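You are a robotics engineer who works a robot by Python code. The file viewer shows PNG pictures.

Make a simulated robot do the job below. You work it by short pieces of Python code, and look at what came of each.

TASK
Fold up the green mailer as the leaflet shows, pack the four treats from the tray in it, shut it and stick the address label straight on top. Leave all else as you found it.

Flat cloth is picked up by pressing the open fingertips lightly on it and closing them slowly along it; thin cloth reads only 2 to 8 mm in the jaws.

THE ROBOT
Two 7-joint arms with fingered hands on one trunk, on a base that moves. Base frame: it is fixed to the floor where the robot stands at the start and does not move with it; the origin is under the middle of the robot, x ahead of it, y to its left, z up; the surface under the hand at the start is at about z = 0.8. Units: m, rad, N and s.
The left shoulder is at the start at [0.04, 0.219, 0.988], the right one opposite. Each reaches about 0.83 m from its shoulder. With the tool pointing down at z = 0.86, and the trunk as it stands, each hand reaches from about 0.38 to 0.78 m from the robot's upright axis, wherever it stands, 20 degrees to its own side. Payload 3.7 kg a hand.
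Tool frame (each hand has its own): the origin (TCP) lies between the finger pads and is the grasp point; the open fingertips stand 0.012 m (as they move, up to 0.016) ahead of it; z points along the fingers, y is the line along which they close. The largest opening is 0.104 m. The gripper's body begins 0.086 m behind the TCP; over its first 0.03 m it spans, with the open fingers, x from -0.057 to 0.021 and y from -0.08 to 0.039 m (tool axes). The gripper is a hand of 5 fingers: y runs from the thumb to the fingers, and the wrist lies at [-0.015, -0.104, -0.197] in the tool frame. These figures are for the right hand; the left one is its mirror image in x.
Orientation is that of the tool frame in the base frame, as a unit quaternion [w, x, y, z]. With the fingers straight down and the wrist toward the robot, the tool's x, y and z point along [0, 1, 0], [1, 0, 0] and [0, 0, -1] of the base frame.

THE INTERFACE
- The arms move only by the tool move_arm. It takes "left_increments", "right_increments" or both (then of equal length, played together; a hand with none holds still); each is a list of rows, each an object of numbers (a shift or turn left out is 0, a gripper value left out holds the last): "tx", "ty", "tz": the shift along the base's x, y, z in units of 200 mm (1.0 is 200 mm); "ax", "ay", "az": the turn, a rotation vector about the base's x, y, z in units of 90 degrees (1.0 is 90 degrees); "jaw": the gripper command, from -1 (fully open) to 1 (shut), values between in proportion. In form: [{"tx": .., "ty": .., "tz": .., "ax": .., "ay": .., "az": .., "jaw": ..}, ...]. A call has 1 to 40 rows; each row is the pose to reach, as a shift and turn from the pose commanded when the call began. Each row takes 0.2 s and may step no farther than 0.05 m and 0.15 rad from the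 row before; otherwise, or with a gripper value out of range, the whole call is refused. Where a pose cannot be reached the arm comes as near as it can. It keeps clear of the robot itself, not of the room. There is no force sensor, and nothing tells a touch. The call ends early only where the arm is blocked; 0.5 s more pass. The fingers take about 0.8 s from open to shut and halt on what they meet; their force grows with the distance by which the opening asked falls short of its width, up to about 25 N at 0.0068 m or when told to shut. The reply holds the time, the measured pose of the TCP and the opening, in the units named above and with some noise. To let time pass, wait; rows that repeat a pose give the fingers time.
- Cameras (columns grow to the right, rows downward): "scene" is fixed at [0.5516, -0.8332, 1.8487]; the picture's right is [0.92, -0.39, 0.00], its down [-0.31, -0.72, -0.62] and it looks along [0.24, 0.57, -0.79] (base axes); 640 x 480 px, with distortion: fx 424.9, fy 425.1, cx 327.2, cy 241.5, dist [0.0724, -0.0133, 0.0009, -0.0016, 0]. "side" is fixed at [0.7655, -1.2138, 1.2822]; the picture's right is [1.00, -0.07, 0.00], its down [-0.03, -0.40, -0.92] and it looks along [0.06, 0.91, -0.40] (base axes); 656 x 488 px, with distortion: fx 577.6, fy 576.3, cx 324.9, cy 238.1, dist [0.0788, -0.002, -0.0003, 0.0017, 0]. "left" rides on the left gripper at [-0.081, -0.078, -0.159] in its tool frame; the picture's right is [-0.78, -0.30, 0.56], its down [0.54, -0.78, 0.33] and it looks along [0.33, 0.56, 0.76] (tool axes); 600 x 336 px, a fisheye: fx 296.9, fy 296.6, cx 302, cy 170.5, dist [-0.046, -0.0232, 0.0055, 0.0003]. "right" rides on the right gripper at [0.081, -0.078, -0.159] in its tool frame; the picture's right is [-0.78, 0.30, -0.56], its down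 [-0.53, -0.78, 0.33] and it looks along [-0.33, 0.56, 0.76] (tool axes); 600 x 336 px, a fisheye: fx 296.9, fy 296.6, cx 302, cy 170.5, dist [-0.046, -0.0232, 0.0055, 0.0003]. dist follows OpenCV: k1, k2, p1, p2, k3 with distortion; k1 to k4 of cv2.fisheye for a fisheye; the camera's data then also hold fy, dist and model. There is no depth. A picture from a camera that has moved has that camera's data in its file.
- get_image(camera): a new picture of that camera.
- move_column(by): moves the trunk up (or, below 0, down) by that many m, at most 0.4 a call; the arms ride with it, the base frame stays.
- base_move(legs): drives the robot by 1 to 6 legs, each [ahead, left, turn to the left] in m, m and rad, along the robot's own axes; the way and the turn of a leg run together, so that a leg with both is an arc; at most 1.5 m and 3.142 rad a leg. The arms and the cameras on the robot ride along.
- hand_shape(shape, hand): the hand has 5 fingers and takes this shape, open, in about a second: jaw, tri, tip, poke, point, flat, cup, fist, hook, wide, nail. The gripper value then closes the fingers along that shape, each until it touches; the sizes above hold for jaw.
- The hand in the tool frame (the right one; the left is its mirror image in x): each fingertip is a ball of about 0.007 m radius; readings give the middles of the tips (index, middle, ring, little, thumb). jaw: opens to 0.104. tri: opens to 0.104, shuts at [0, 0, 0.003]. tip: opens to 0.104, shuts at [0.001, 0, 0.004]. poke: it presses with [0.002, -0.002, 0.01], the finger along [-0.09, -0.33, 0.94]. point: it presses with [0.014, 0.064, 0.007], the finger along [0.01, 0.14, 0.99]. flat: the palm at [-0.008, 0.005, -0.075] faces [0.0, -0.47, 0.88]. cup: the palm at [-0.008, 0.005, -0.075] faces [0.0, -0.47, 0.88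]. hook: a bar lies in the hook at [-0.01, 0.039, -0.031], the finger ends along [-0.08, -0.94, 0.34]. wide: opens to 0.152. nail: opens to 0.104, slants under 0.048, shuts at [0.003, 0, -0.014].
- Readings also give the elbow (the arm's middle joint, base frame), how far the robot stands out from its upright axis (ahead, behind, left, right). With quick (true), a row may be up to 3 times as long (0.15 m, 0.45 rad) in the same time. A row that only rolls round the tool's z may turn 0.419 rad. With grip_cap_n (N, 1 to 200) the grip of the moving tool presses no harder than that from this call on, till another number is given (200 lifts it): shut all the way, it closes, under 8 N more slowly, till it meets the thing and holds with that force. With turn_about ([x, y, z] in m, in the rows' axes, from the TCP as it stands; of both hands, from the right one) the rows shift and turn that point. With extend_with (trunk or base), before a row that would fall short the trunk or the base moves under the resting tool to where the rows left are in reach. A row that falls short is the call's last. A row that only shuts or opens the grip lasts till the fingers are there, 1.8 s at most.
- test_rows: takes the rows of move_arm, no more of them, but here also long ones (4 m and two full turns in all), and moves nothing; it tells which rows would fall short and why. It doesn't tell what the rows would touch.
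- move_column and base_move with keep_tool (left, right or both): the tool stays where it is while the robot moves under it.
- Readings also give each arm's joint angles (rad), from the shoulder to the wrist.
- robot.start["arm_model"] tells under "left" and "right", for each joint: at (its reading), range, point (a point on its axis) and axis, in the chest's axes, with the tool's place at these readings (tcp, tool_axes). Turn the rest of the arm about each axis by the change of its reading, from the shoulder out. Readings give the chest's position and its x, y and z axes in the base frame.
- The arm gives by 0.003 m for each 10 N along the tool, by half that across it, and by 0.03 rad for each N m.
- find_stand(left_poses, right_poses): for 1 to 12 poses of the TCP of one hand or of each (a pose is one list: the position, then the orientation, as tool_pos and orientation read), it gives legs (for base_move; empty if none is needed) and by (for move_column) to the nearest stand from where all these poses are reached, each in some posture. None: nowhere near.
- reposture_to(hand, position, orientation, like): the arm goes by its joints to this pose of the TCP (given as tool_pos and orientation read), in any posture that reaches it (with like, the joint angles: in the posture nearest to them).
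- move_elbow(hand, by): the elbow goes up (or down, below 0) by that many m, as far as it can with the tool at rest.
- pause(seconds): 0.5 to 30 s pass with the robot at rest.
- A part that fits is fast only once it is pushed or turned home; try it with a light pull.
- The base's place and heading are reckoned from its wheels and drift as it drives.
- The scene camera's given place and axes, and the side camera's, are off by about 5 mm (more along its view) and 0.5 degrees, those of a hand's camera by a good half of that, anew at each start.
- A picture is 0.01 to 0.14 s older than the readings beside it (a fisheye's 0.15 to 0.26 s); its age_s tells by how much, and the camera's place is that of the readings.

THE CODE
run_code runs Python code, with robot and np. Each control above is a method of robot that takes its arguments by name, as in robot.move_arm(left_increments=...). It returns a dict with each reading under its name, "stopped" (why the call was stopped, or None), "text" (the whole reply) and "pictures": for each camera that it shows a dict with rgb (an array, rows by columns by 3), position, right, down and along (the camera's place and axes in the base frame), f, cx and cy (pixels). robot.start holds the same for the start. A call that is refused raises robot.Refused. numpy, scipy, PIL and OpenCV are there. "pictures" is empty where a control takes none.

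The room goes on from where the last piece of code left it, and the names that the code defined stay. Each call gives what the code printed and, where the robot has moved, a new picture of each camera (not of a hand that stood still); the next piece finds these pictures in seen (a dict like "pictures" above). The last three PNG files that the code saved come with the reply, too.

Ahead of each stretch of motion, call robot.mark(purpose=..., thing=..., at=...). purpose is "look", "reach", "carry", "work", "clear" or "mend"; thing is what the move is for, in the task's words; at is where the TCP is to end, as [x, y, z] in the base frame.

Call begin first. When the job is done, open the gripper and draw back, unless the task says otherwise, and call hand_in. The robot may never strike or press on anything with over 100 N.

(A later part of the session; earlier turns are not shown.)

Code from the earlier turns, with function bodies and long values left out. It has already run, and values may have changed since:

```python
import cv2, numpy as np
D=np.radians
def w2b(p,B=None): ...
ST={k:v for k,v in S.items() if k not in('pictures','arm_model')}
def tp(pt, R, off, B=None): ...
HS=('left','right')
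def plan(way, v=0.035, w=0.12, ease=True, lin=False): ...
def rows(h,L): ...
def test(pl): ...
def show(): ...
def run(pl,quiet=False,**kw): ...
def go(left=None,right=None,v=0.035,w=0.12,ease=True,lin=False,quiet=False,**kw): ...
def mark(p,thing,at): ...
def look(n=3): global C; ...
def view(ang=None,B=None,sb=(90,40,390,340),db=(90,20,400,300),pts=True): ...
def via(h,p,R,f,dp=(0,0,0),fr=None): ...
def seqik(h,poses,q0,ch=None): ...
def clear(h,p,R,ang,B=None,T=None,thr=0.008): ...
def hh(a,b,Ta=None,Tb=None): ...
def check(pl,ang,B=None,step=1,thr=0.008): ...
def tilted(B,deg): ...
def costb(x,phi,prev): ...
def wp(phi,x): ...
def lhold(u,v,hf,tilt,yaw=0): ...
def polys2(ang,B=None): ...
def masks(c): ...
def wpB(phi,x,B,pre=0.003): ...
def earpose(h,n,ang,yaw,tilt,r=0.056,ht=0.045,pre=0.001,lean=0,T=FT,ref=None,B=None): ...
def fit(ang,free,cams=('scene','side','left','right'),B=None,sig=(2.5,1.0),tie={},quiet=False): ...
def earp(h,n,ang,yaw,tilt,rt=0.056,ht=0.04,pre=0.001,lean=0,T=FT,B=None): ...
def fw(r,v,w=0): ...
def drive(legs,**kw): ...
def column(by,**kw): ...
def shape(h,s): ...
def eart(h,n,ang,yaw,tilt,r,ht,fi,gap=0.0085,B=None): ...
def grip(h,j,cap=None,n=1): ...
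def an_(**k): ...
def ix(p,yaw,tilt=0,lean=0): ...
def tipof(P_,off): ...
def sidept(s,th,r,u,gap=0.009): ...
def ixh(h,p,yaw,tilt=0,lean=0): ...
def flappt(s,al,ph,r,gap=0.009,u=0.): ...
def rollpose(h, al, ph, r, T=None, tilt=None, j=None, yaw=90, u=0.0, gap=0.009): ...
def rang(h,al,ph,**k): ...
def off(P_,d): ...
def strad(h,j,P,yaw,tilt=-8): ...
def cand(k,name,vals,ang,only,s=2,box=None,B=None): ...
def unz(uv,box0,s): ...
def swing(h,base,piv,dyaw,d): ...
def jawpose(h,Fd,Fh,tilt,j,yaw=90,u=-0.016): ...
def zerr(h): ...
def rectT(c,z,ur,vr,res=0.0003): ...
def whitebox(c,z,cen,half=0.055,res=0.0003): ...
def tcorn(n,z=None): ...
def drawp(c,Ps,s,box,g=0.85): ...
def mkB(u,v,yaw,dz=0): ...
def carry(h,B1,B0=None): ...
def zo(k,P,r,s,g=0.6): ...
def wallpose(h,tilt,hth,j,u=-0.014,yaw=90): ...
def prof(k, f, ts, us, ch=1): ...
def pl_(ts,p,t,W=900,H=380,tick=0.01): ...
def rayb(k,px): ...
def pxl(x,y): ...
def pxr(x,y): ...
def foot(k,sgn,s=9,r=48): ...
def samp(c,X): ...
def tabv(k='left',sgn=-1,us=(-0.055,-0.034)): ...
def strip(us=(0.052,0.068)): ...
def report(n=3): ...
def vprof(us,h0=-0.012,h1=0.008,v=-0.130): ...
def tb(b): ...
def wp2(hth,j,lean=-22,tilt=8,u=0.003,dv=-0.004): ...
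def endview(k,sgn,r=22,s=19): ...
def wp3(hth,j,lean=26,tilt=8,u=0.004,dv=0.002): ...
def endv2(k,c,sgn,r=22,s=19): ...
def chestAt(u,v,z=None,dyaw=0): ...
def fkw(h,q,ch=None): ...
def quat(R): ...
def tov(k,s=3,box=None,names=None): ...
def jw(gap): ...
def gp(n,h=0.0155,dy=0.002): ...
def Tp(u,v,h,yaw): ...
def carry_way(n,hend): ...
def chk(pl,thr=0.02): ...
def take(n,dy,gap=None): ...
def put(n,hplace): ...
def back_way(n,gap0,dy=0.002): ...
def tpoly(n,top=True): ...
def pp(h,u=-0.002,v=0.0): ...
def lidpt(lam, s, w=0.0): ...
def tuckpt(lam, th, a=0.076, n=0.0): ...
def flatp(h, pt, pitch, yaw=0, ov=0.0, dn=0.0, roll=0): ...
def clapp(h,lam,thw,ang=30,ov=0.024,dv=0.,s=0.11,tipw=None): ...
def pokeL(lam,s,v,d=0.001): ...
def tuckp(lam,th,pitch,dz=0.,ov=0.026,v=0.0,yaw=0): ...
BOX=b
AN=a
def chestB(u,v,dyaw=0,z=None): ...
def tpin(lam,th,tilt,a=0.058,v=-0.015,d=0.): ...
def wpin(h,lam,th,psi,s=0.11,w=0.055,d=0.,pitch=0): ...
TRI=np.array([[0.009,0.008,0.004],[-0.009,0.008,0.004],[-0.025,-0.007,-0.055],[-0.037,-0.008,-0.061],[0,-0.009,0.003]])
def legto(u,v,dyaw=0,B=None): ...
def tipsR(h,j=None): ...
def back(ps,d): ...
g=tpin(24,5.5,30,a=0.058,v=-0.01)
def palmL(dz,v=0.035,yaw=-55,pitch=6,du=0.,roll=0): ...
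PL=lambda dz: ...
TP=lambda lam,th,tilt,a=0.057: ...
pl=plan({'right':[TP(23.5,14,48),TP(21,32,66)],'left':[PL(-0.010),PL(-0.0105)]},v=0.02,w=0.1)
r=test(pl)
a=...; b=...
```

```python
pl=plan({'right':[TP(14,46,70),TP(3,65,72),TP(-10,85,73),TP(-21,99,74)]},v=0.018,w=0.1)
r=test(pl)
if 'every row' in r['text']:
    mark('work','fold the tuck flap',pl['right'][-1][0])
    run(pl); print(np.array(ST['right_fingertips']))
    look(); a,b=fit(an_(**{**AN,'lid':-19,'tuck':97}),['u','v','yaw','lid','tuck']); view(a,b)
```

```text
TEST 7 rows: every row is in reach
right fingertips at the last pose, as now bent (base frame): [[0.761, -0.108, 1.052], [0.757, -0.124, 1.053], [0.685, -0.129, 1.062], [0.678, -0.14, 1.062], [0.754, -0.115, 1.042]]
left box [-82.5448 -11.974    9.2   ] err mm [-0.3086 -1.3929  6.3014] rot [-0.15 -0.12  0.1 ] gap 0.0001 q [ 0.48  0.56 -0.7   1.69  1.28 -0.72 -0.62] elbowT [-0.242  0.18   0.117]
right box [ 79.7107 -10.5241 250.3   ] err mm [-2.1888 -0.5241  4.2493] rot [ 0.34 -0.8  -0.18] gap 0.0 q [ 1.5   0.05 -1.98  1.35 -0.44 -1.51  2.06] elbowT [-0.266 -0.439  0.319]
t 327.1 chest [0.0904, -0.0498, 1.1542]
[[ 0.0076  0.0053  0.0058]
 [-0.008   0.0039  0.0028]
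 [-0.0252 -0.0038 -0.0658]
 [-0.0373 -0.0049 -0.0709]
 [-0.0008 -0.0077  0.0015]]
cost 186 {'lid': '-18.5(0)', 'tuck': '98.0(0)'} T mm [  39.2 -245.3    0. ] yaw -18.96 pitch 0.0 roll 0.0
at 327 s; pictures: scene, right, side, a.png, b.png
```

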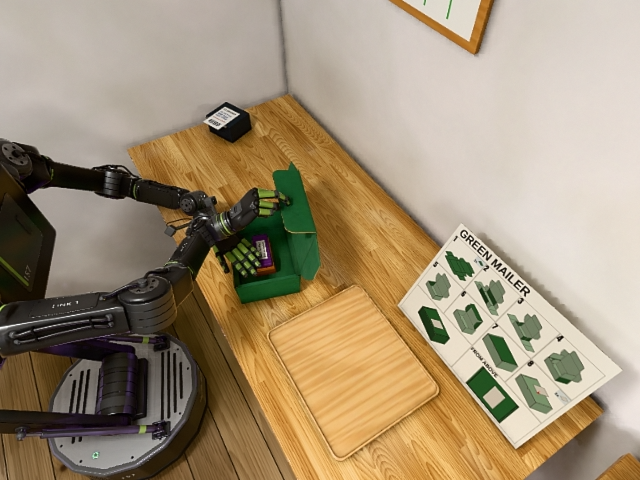

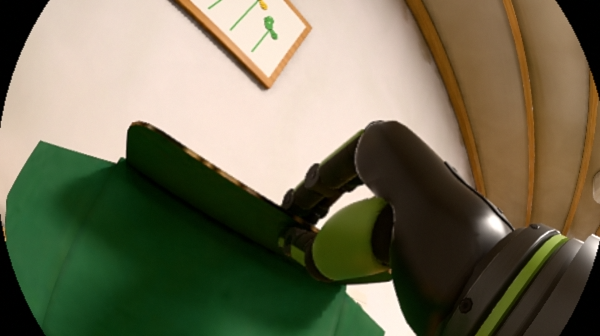

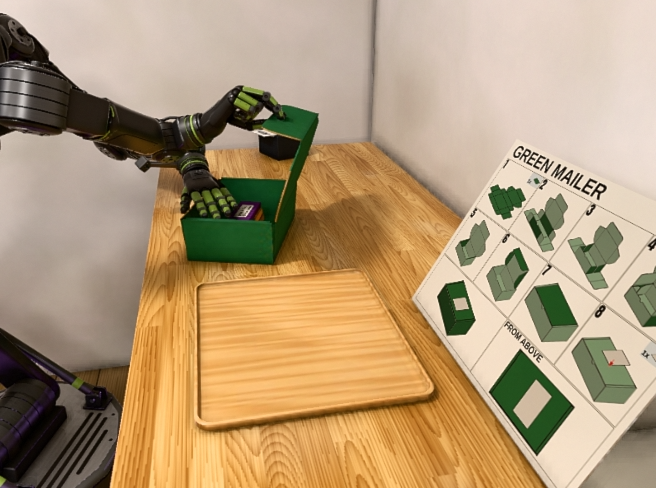

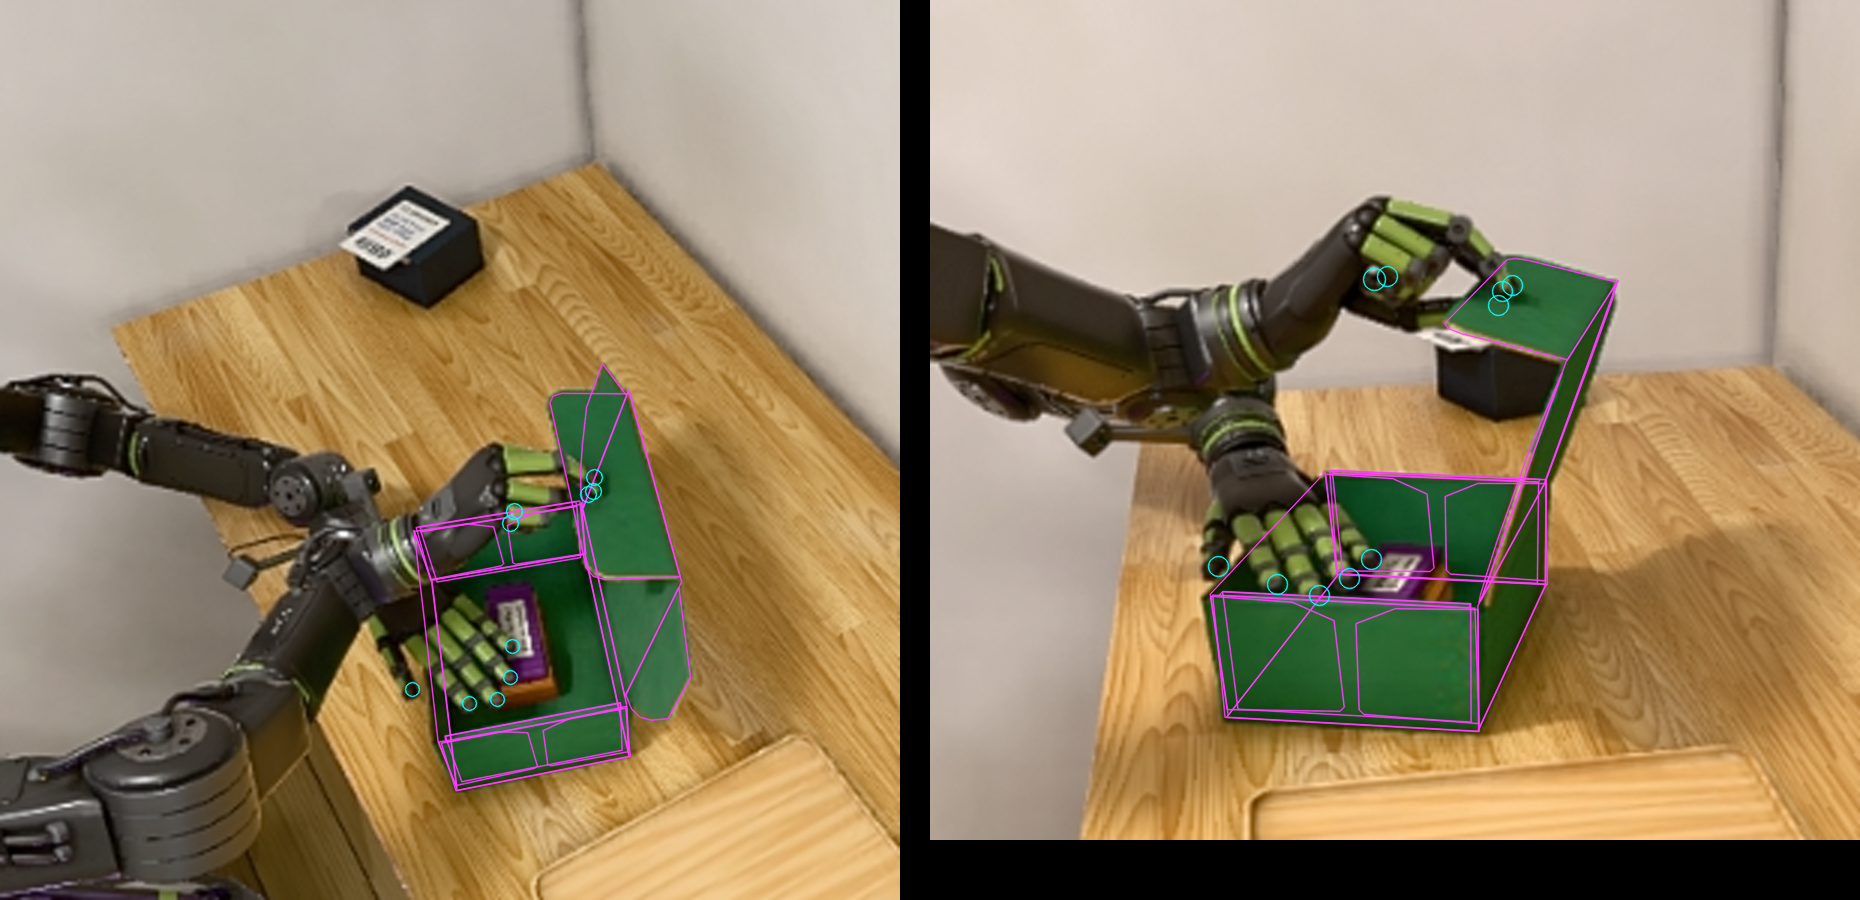

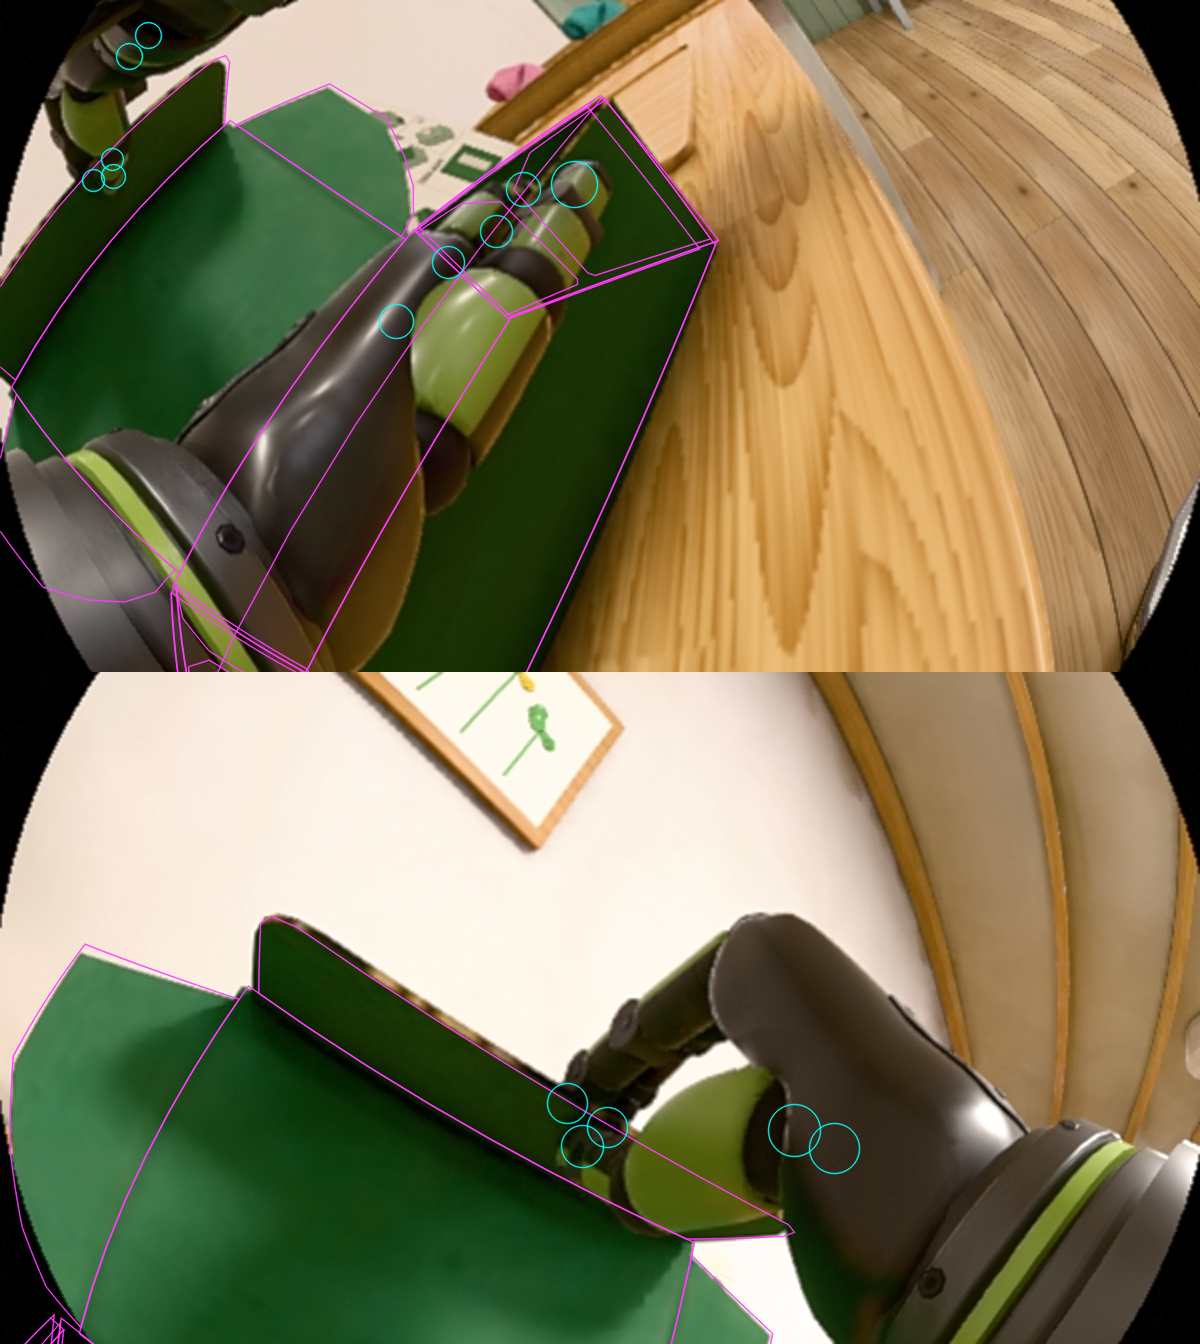

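```python
e=TP(3,70,72,0.058)
mark('clear','tuck flap',back(e,0.05)[0])
go(right=[TP(-9,85,73,0.058),e],v=0.022,quiet=True)
go(right=[e+(0.55,),back(e,0.02)+(0.0,),back(e,0.055)+(-0.1,)],v=0.022)
look(); a,b=fit(an_(**{**AN,'lid':7,'tuck':62}),['u','v','yaw','lid','tuck','wL','wR']); view(a,b)
```

```text
left box [-81.8939 -11.0487   7.9   ] err mm [ 0.3424 -0.4675  5.0014] rot [ 0.1  -0.14  0.14] gap 0.0958 q [ 0.48  0.56 -0.7   1.68  1.28 -0.71 -0.63] elbowT [-0.246  0.179  0.121]
right box [-36.7326 -11.0024 279.1   ] err mm [-0.9308 -1.0024  0.4387] rot [ 0.39 -0.24  0.12] gap 0.0565 q [ 1.4   0.16 -1.78  1.85 -0.55 -1.78  1.7 ] elbowT [-0.28 -0.47  0.3 ]
t 330.6 chest [0.0915, -0.0503, 1.1577]
cost 167 {'lid': '-2.8(0)', 'tuck': '64.2(0)', 'wL': '-2.8(0)', 'wR': '-2.8(0)'} T mm [  38.4 -245.     0. ] yaw -18.41 pitch 0.0 roll 0.0
at 331 s; pictures: scene, right, left, side, a.png, b.png
```

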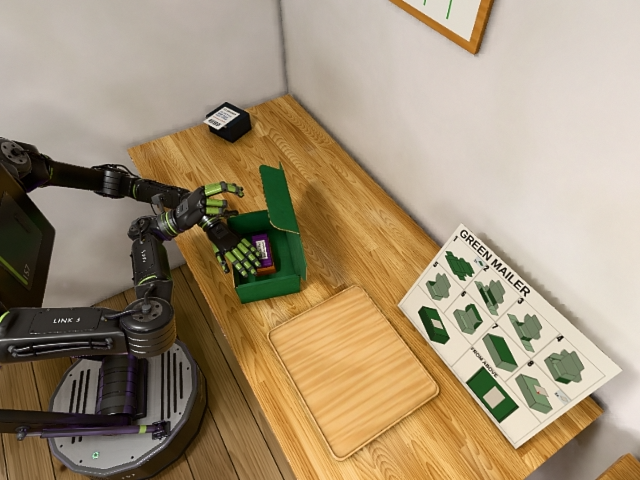

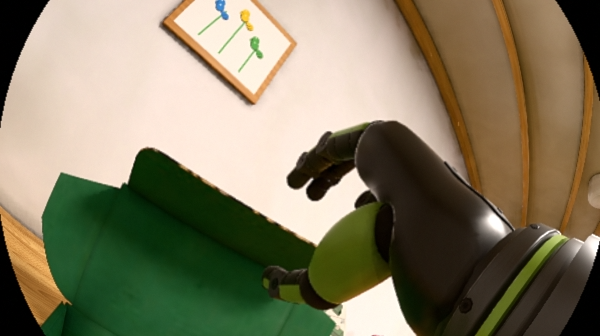

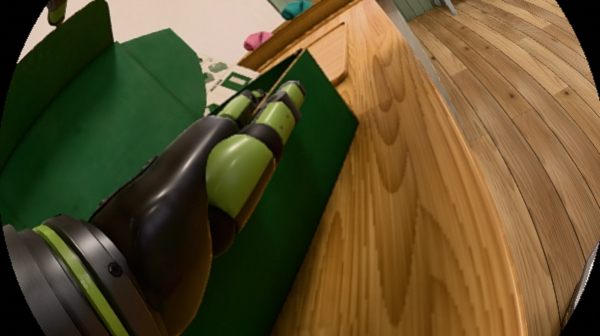

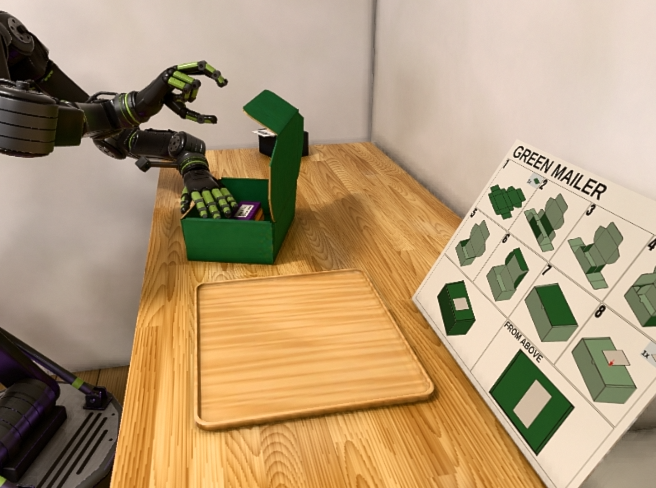

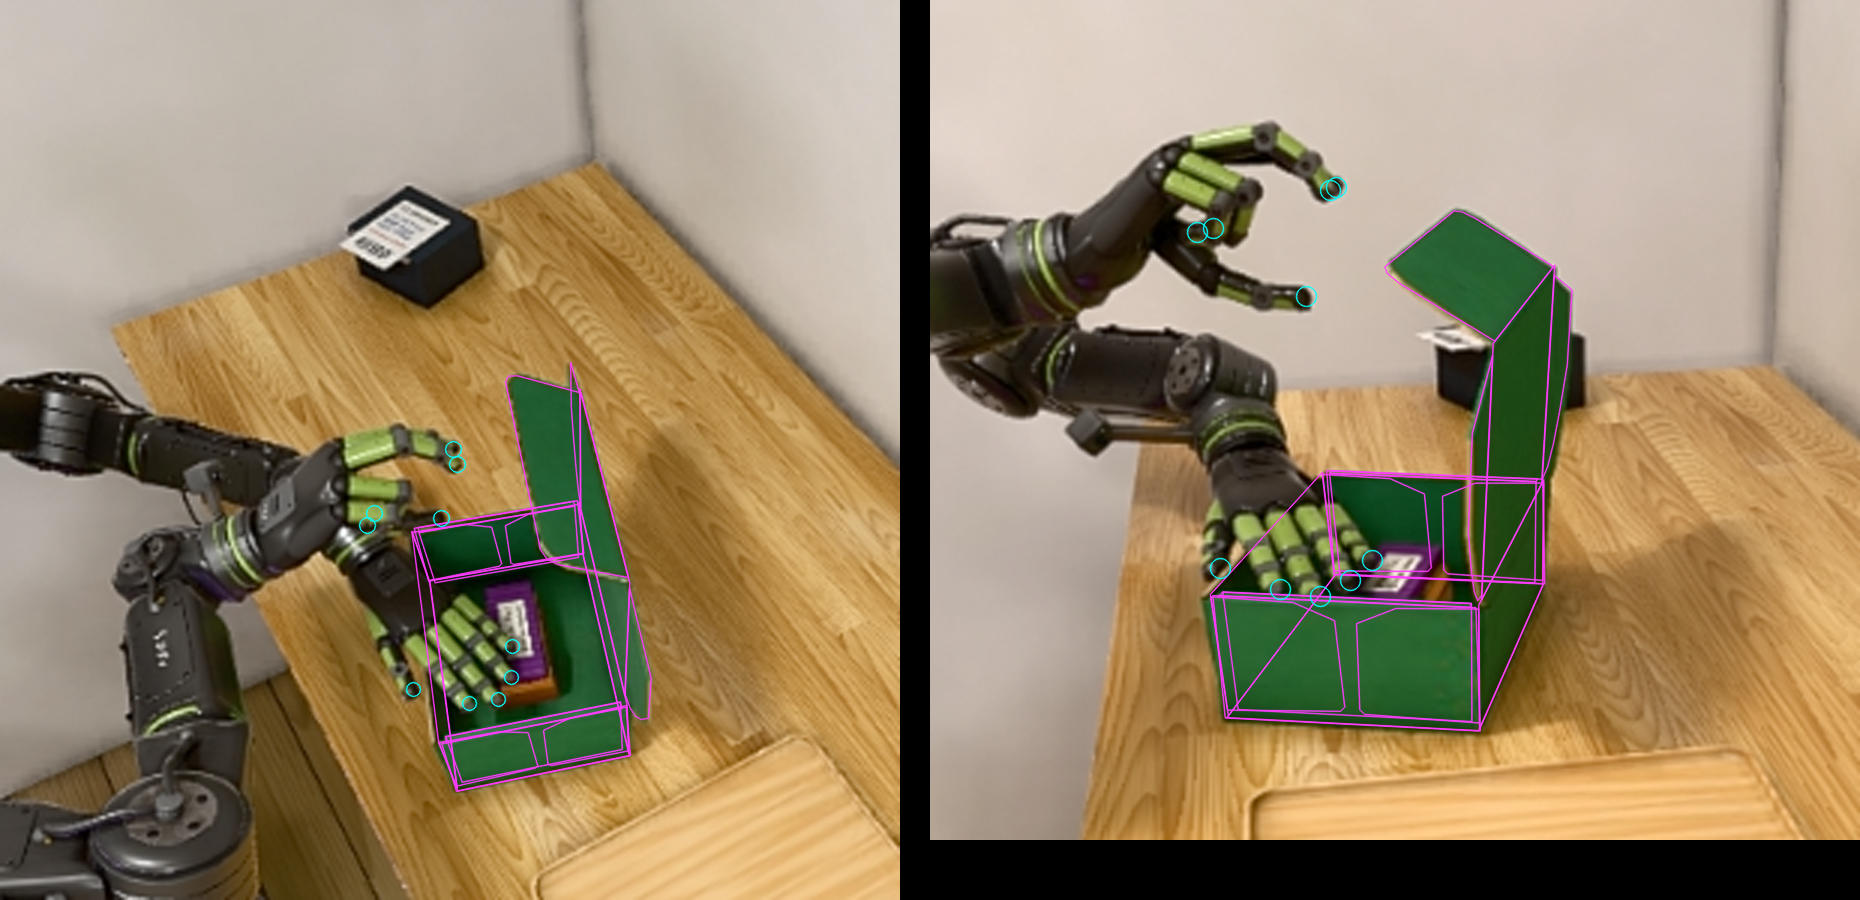

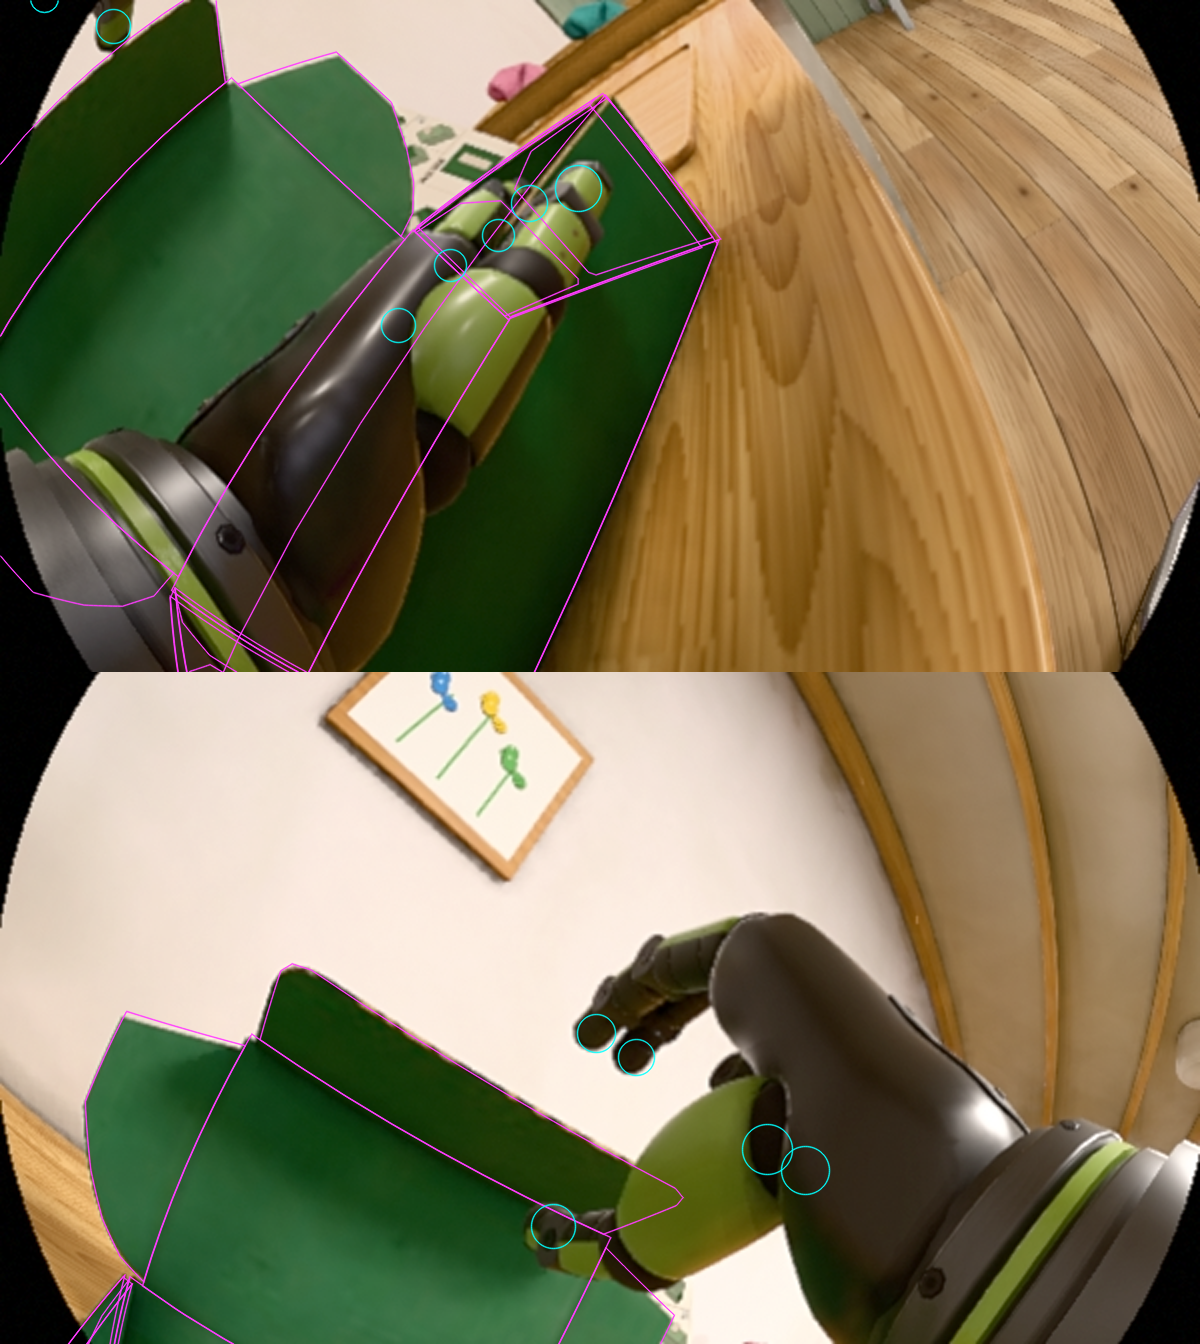

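```python
BOX.update(b); AN.update(a)
def wp(h,lam,th,psi,rho=30,lamH=None,s=0.11,w=0.055,d=0.,dv=0.,dz=0.):
    sg=1 if h=='left' else -1; lamH=lam if lamH is None else lamH
    q=lidpt(lam,s,w*np.sin(D(th))); P_=[q[0],sg*(0.1165+w*np.cos(D(th))+dv),q[1]+dz]
    l=D(lamH); es=np.array([-np.sin(l),0,np.cos(l)]); eb=np.array([np.cos(l),0,np.sin(l)]); ev=np.array([0,1.,0])
    z0=np.sin(D(psi))*eb-sg*np.cos(D(psi))*ev; y=np.cos(D(psi))*eb+sg*np.sin(D(psi))*ev
    z=np.cos(D(rho))*z0-np.sin(D(rho))*es
    return tp(P_,np.stack([np.cross(y,z),y,z],1),[0,0,0.003+d])
def aa(lam,th,tk=64): return an_(lid=lam+1.5,tuck=tk,wL=th,wR=th)
TC=np.array(TRI)
for lam in(38,43,48):
  for s in(0.105,0.12):
    for psi in(64,72):
      for lamH in(15,25,35):
        ps=wp('right',lam,94,psi,30,lamH,s); c=[x for x in clear('right',*ps,aa(lam,94),None,TC,0.012) if not x.startswith('wR')]
        print(lam,s,psi,'pitch',30-lamH,c,hh(wp('left',lam,94,psi,30,lamH,s),ps,TC,TC))
```

```text
38 0.105 64 pitch 15 [] wrist/wrist 93
38 0.105 64 pitch 5 [] wrist/wrist 93
38 0.105 64 pitch -5 ['F-f3 7', 'eFR-f3 8', 'oR-f3 4', 'sR-f3 5', 'iR-f3 10'] wrist/wrist 93
38 0.105 72 pitch 15 [] wrist/wrist 35
38 0.105 72 pitch 5 ['F-f3 12', 'oR-f3 10', 'sR-f3 11'] wrist/wrist 35
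38 0.105 72 pitch -5 ['F-f3 -0', 'eFR-f3 1', 'oR-f3 -1', 'sR-f3 1', 'iR-f3 3'] wrist/wrist 35
38 0.12 64 pitch 15 [] wrist/wrist 93
38 0.12 64 pitch 5 [] wrist/wrist 93
38 0.12 64 pitch -5 [] wrist/wrist 93
38 0.12 72 pitch 15 [] wrist/wrist 35
38 0.12 72 pitch 5 [] wrist/wrist 35
38 0.12 72 pitch -5 [] wrist/wrist 35
43 0.105 64 pitch 15 [] wrist/wrist 93
43 0.105 64 pitch 5 ['F-f3 9', 'eFR-f3 10', 'oR-f3 8', 'sR-f3 10'] wrist/wrist 93
43 0.105 64 pitch -5 ['F-f3 4', 'eFR-f3 4', 'oR-f3 1', 'sR-f3 3', 'iR-f2 8'] wrist/wrist 93
43 0.105 72 pitch 15 [] wrist/wrist 35
43 0.105 72 pitch 5 ['F-f3 4', 'eFR-f3 5', 'oR-f3 3', 'sR-f3 5', 'iR-f3 9'] wrist/wrist 35
43 0.105 72 pitch -5 ['F-f3 -5', 'eFR-f3 -4', 'oR-f3 -4', 'sR-f3 -2', 'iR-f3 3'] wrist/wrist 35
43 0.12 64 pitch 15 [] wrist/wrist 93
43 0.12 64 pitch 5 [] wrist/wrist 93
43 0.12 64 pitch -5 ['F-f3 11', 'oR-f3 11'] wrist/wrist 93
43 0.12 72 pitch 15 ['tuck-th 11'] wrist/wrist 35
43 0.12 72 pitch 5 [] wrist/wrist 35
43 0.12 72 pitch -5 ['F-f3 6', 'eFR-f3 7', 'oR-f3 6', 'sR-f3 8', 'iR-f3 12'] wrist/wrist 35
48 0.105 64 pitch 15 ['oR-f3 11'] wrist/wrist 93
48 0.105 64 pitch 5 ['F-f2 6', 'eFR-f3 8', 'oR-f2 5', 'sR-f2 7', 'iR-f2 11'] wrist/wrist 93
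48 0.105 64 pitch -5 ['F-f2 -0', 'eFR-f2 0', 'oR-f2 -3', 'sR-f2 -0', 'iR-f2 5'] wrist/wrist 93
48 0.105 72 pitch 15 ['F-f3 8', 'tuck-th 9', 'eFR-f3 9', 'oR-f3 6', 'sR-f3 8'] wrist/wrist 35
48 0.105 72 pitch 5 ['F-f3 1', 'eFR-f3 2', 'oR-f3 1', 'sR-f2 3', 'iR-f2 6'] wrist/wrist 35
48 0.105 72 pitch -5 ['F-f2 -7', 'eFR-f2 -6', 'oR-f2 -5', 'sR-f2 -5', 'iR-f2 0'] wrist/wrist 35
48 0.12 64 pitch 15 ['tuck-th 8'] wrist/wrist 93
48 0.12 64 pitch 5 [] wrist/wrist 93
48 0.12 64 pitch -5 ['F-f2 10', 'eFR-f3 11', 'oR-f3 9', 'sR-f2 11'] wrist/wrist 93
48 0.12 72 pitch 15 ['tuck-th 5'] wrist/wrist 35
48 0.12 72 pitch 5 ['F-f3 11', 'eFR-f3 12', 'oR-f3 10'] wrist/wrist 35
48 0.12 72 pitch -5 ['F-f3 5', 'eFR-f3 5', 'oR-f3 4', 'sR-f3 7', 'iR-f2 10'] wrist/wrist 35
at 331 s; pictures: none, as the robot has not moved
```

```python
RHO=35; SS=0.112
W=lambda h,lam,th,psi,lamH=None,**k:wp(h,lam,th,psi,RHO,lamH,SS,**k)
seq=[(-4.3,-2.8,6,-4.3),(-3,18,38,-3),(0,50,68,0),(3,75,72,3),(6,95,72,6),(22,95,72,15),(36,94,70,22),(47,93,68,27)]
for h in HS:
    g_=W(h,*seq[0]); print(h,w2b(g_[0]),w2b(back(g_,0.045)[0]))
    seqik(h,[('pre',back(g_,0.045))]+[(str(s[:3]),W(h,*s)) for s in seq],ST[h+'_joint angles'])
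for s in seq:
    print(s,[[x for x in clear(h,*W(h,*s),aa(s[0],s[1]),None,TC,0.012) if not x.startswith('w')] for h in HS],hh(W('left',*s),W('right',*s),TC,TC))
L={h:[via(h,*back(W(h,*seq[0]),0.045),0.5,(-0.03,0,0.05))+(-1,),back(W(h,*seq[0]),0.045)+(-1,)]+[W(h,*s)+(-1,) for s in seq] for h in HS}
r=robot.test_rows(**{h+'_increments':rows(h,L[h]) for h in HS}); print(r['text'][:1500])
```

```text
left [0.0941 0.1739 0.1972] [0.0922 0.2105 0.2232]
pre      [ 1.11  0.64 -0.49  0.92  1.52 -1.15  0.37] err 0.000 elb [-0.14  0.17  0.26] wr [0.13 0.11 0.33]
(-4.3, -2.8, 6) [ 1.04  0.6  -0.51  0.99  1.48 -1.07  0.43] err 0.000 elb [-0.15  0.16  0.24] wr [0.12 0.08 0.31]
(-3, 18, 38) [ 0.82  0.75 -0.59  1.65  0.67 -0.99  1.58] err 0.000 elb [-0.19  0.21  0.2 ] wr [0.01 0.02 0.31]
(0, 50, 68) [ 0.75  0.53 -0.66  1.88 -0.03 -1.53  2.13] err 0.000 elb [-0.19  0.15  0.16] wr [-0.07 -0.08  0.3 ]
(3, 75, 72) [ 0.73  0.47 -0.72  1.93 -0.18 -1.62  2.22] err 0.000 elb [-0.19  0.14  0.15] wr [-0.1  -0.11  0.29]
(6, 95, 72) [ 0.7   0.44 -0.76  1.95 -0.27 -1.62  2.27] err 0.000 elb [-0.2   0.13  0.14] wr [-0.12 -0.12  0.27]
(22, 95, 72) [ 0.55  0.5  -0.83  2.02 -0.5  -1.51  2.45] err 0.000 elb [-0.23  0.16  0.12] wr [-0.16 -0.11  0.22]
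(36, 94, 70) [ 0.43  0.55 -0.89  2.01 -0.7  -1.39  2.63] err 0.000 elb [-0.26  0.18  0.11] wr [-0.17 -0.1   0.16]
(47, 93, 68) [ 0.36  0.58 -0.92  1.95 -0.87 -1.3   2.78] err 0.000 elb [-0.27  0.19  0.11] wr [-0.18 -0.09  0.12]
right [ 0.0941 -0.1739  0.1972] [ 0.0922 -0.2105  0.2232]
pre      [ 1.54  0.73 -1.59  1.18  2.06 -0.56  0.64] err 0.000 elb [-0.39 -0.61  0.35] wr [-0.1  -0.59  0.33]
(-4.3, -2.8, 6) [ 1.52  0.66 -1.65  1.19  2.01 -0.46  0.72] err 0.000 elb [-0.37 -0.59  0.34] wr [-0.09 -0.55  0.31]
(-3, 18, 38) [ 1.57  0.7  -1.72  1.68  0.56 -0.85  2.47] err 0.000 elb [-0.38 -0.6   0.35] wr [-0.14 -0.44  0.31]
(0, 50, 68) [ 1.48  0.43 -1.65  1.75  0.38 -1.63  2.88] err 0.000 elb [-0.32 -0.54  0.33] wr [-0.15 -0.31  0.3 ]
(3, 75, 72) [ 1.42  0.34 -1.63  1.75  0.3  -1.78  2.95] err 0.000 elb [-0.31 -0.52  0.31] wr [-0.16 -0.27  0.29]
(6, 95, 72) [ 1.37  0.29 -1.62  1.74  0.21 -1.82  2.97] err 0.000 elb [-0.3 -0.5  0.3] wr [-0.16 -0.25  0.27]
(22, 95, 72) [ 1.16  0.3  -1.58  1.81 -0.15 -1.89  2.97] err 0.000 elb [-0.32 -0.5   0.23] wr [-0.2  -0.24  0.22]
(36, 94, 70) [ 0.99  0.32 -1.57  1.81 -0.44 -1.84  2.97] err 0.000 elb [-0.35 -0.5   0.19] wr [-0.22 -0.24  0.16]
(47, 93, 68) [ 0.84  0.34 -1.52  1.76 -0.67 -1.75  2.97] err 0.000 elb [-0.38 -0.49  0.15] wr [-0.23 -0.24  0.12]
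(-4.3, -2.8, 6, -4.3) [[], []] f0/f0 318
(-3, 18, 38, -3) [[], []] th/th 311
(0, 50, 68, 0) [[], []] wrist/wrist 136
(3, 75, 72, 3) [[], []] wrist/wrist 66
(6, 95, 72, 6) [[], []] wrist/wrist 28
(22, 95, 72, 15) [[], []] wrist/wrist 28
(36, 94, 70, 22) [[], []] wrist/wrist 44
(47, 93, 68, 27) [['F-f3 12', 'oL-f3 11'], ['F-f3 12', 'oR-f3 11']] wrist/wrist 60
every row is in reach
left fingertips at the last pose, as now bent (base frame): [[0.681, 0.119, 0.954], [0.692, 0.127, 0.932], [0.68, 0.132, 0.911], [0.657, 0.123, 0.888], [0.644, 0.09, 0.979]]
right fingertips at the last pose, as now bent (base frame): [[0.627, -0.227, 0.937], [0.625, -0.231, 0.919], [0.557, -0.201, 0.906], [0.549, -0.201, 0.896], [0.613, -0.16, 0.916]]
at 331 s; pictures: scene, side
```

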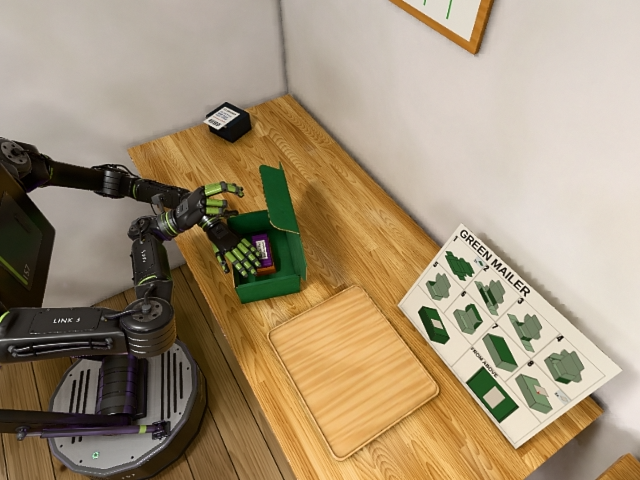

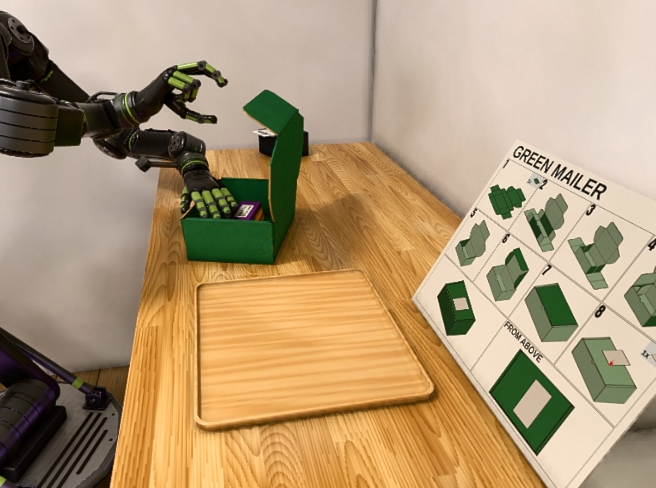

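```python
G={h:W(h,*seq[0]) for h in HS}; PRE={h:back(G[h],0.055) for h in HS}
wl=[PL(0.03),via('left',*PRE['left'],0.45,(-0.05,0.09,0.0),0.3),via('left',*PRE['left'],0.8,(-0.02,0.07,0.01),0.75),PRE['left']]
wr=[via('right',*PRE['right'],0.1,(-0.012,-0.01,0.005),0.08)+(-0.1,),via('right',*PRE['right'],0.45,(-0.05,-0.05,0.01),0.4)+(-0.1,),via('right',*PRE['right'],0.8,(-0.025,-0.04,0.01),0.8)+(-0.05,),PRE['right']+(0.0,)]
pl=plan({'left':wl,'right':wr},v=0.04,w=0.14)
check(pl,AN,thr=0.025); r=test(pl)
```

```text
0 cam/cam 70  l:['F-palm 7'] r:[]
1 cam/cam 75  l:[] r:[]
2 f0/th 101  l:[] r:[]
3 f0/th 127  l:[] r:[]
4 f0/th 180  l:[] r:[]
5 f0/th 237  l:[] r:[]
6 f0/th 282  l:[] r:[]
7 th/th 322  l:['wL-f2 23'] r:[]
8 th/th 358  l:['wL-f1 9'] r:[]
9 th/th 393  l:['wL-f0 12'] r:[]
10 th/th 423  l:[] r:[]
11 th/f0 446  l:[] r:[]
12 th/f0 452  l:[] r:[]
13 th/f0 447  l:[] r:[]
14 th/f0 443  l:[] r:[]
TEST 15 rows: every row is in reach
left fingertips at the last pose, as now bent (base frame): [[0.899, 0.114, 1.047], [0.905, 0.12, 1.023], [0.901, 0.14, 1.011], [0.88, 0.165, 1.001], [0.863, 0.119, 1.086]]
right fingertips at the last pose, as now bent (base frame): [[0.763, -0.322, 1.033], [0.76, -0.332, 1.019], [0.704, -0.376, 1.043], [0.698, -0.386, 1.038], [0.693, -0.308, 1.032]]
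at 331 s; pictures: scene, side
```

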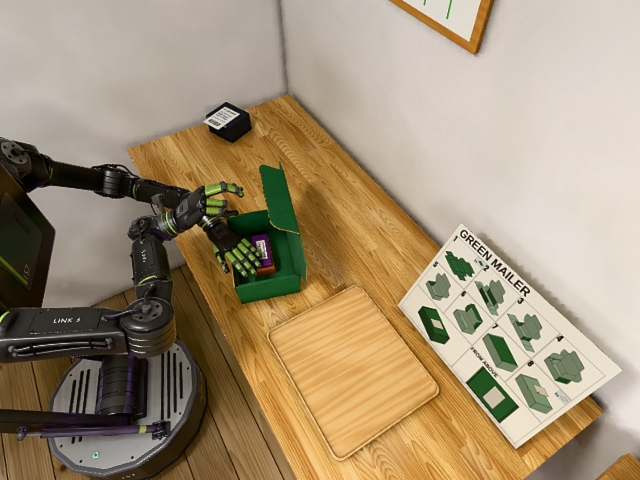

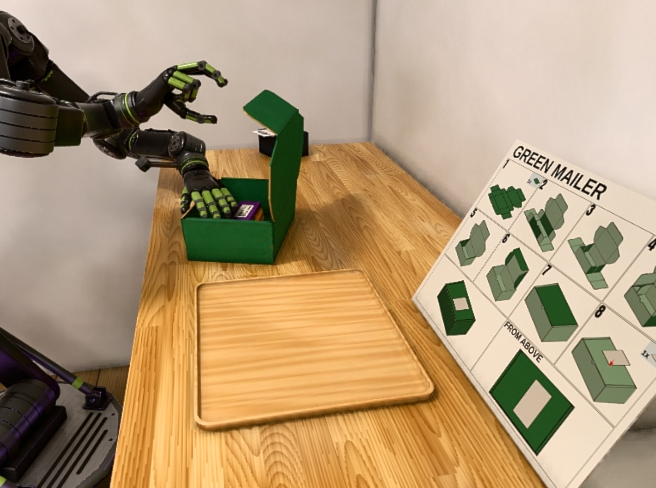

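```python
wl=[PL(0.03),via('left',*PRE['left'],0.45,(-0.065,0.11,0.0),0.3),via('left',*PRE['left'],0.8,(-0.035,0.075,0.015),0.78),PRE['left']]
pl=plan({'left':wl,'right':wr},v=0.04,w=0.14)
check(pl,AN,thr=0.025); r=test(pl)
bad=[i for i,x in enumerate(pl['left']) if i>0 and clear('left',x[0],x[1],AN,None,None,0.018)]
if 'every row' in r['text'] and not bad:
    mark('reach','wings of the lid',G['left'][0])
    run(pl); shape('left','tri')
    look(); a,b=fit(AN,['u','v','yaw','lid','tuck','wL','wR']); view(a,b)
```

```text
0 cam/cam 70  l:['F-palm 7'] r:[]
1 cam/cam 74  l:[] r:[]
2 cam/cam 100  l:[] r:[]
3 f0/th 121  l:[] r:[]
4 f0/th 168  l:[] r:[]
5 f0/th 224  l:[] r:[]
6 f0/th 274  l:[] r:[]
7 f0/th 308  l:[] r:[]
8 f0/th 340  l:[] r:[]
9 th/th 370  l:[] r:[]
10 th/th 398  l:[] r:[]
11 th/th 425  l:[] r:[]
12 th/th 448  l:[] r:[]
13 th/f0 457  l:[] r:[]
14 th/f0 448  l:[] r:[]
15 th/f0 443  l:[] r:[]
TEST 16 rows: every row is in reach
left fingertips at the last pose, as now bent (base frame): [[0.899, 0.114, 1.047], [0.905, 0.12, 1.023], [0.901, 0.14, 1.011], [0.88, 0.165, 1.001], [0.863, 0.119, 1.086]]
right fingertips at the last pose, as now bent (base frame): [[0.763, -0.322, 1.033], [0.76, -0.332, 1.019], [0.704, -0.376, 1.043], [0.698, -0.386, 1.038], [0.693, -0.308, 1.032]]
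left box [ 90.0913 217.2101 229.    ] err mm [-1.7265 -1.4747 -0.0294] rot [-0.24  0.1  -0.15] gap 0.0 q [ 1.12  0.68 -0.56  0.94  1.59 -1.13  0.37] elbowT [-0.146  0.183  0.27 ]
right box [  92.1859 -218.3004  229.6   ] err mm [0.3681 0.3845 0.5706] rot [ 0.18  0.36 -0.33] gap 0.052 q [ 1.44  0.75 -1.42  1.21  1.9  -0.63  0.72] elbowT [-0.399 -0.61   0.335]
t 334.9 chest [0.0943, -0.0516, 1.1647]
cost 217 {'lid': '-2.2(0)', 'tuck': '59.1(0)', 'wL': '-2.7(0)', 'wR': '-0.2(0)'} T mm [  38.9 -247.1    0. ] yaw -18.50 pitch 0.0 roll 0.0
at 336 s; pictures: scene, right, left, side, a.png, b.png
```

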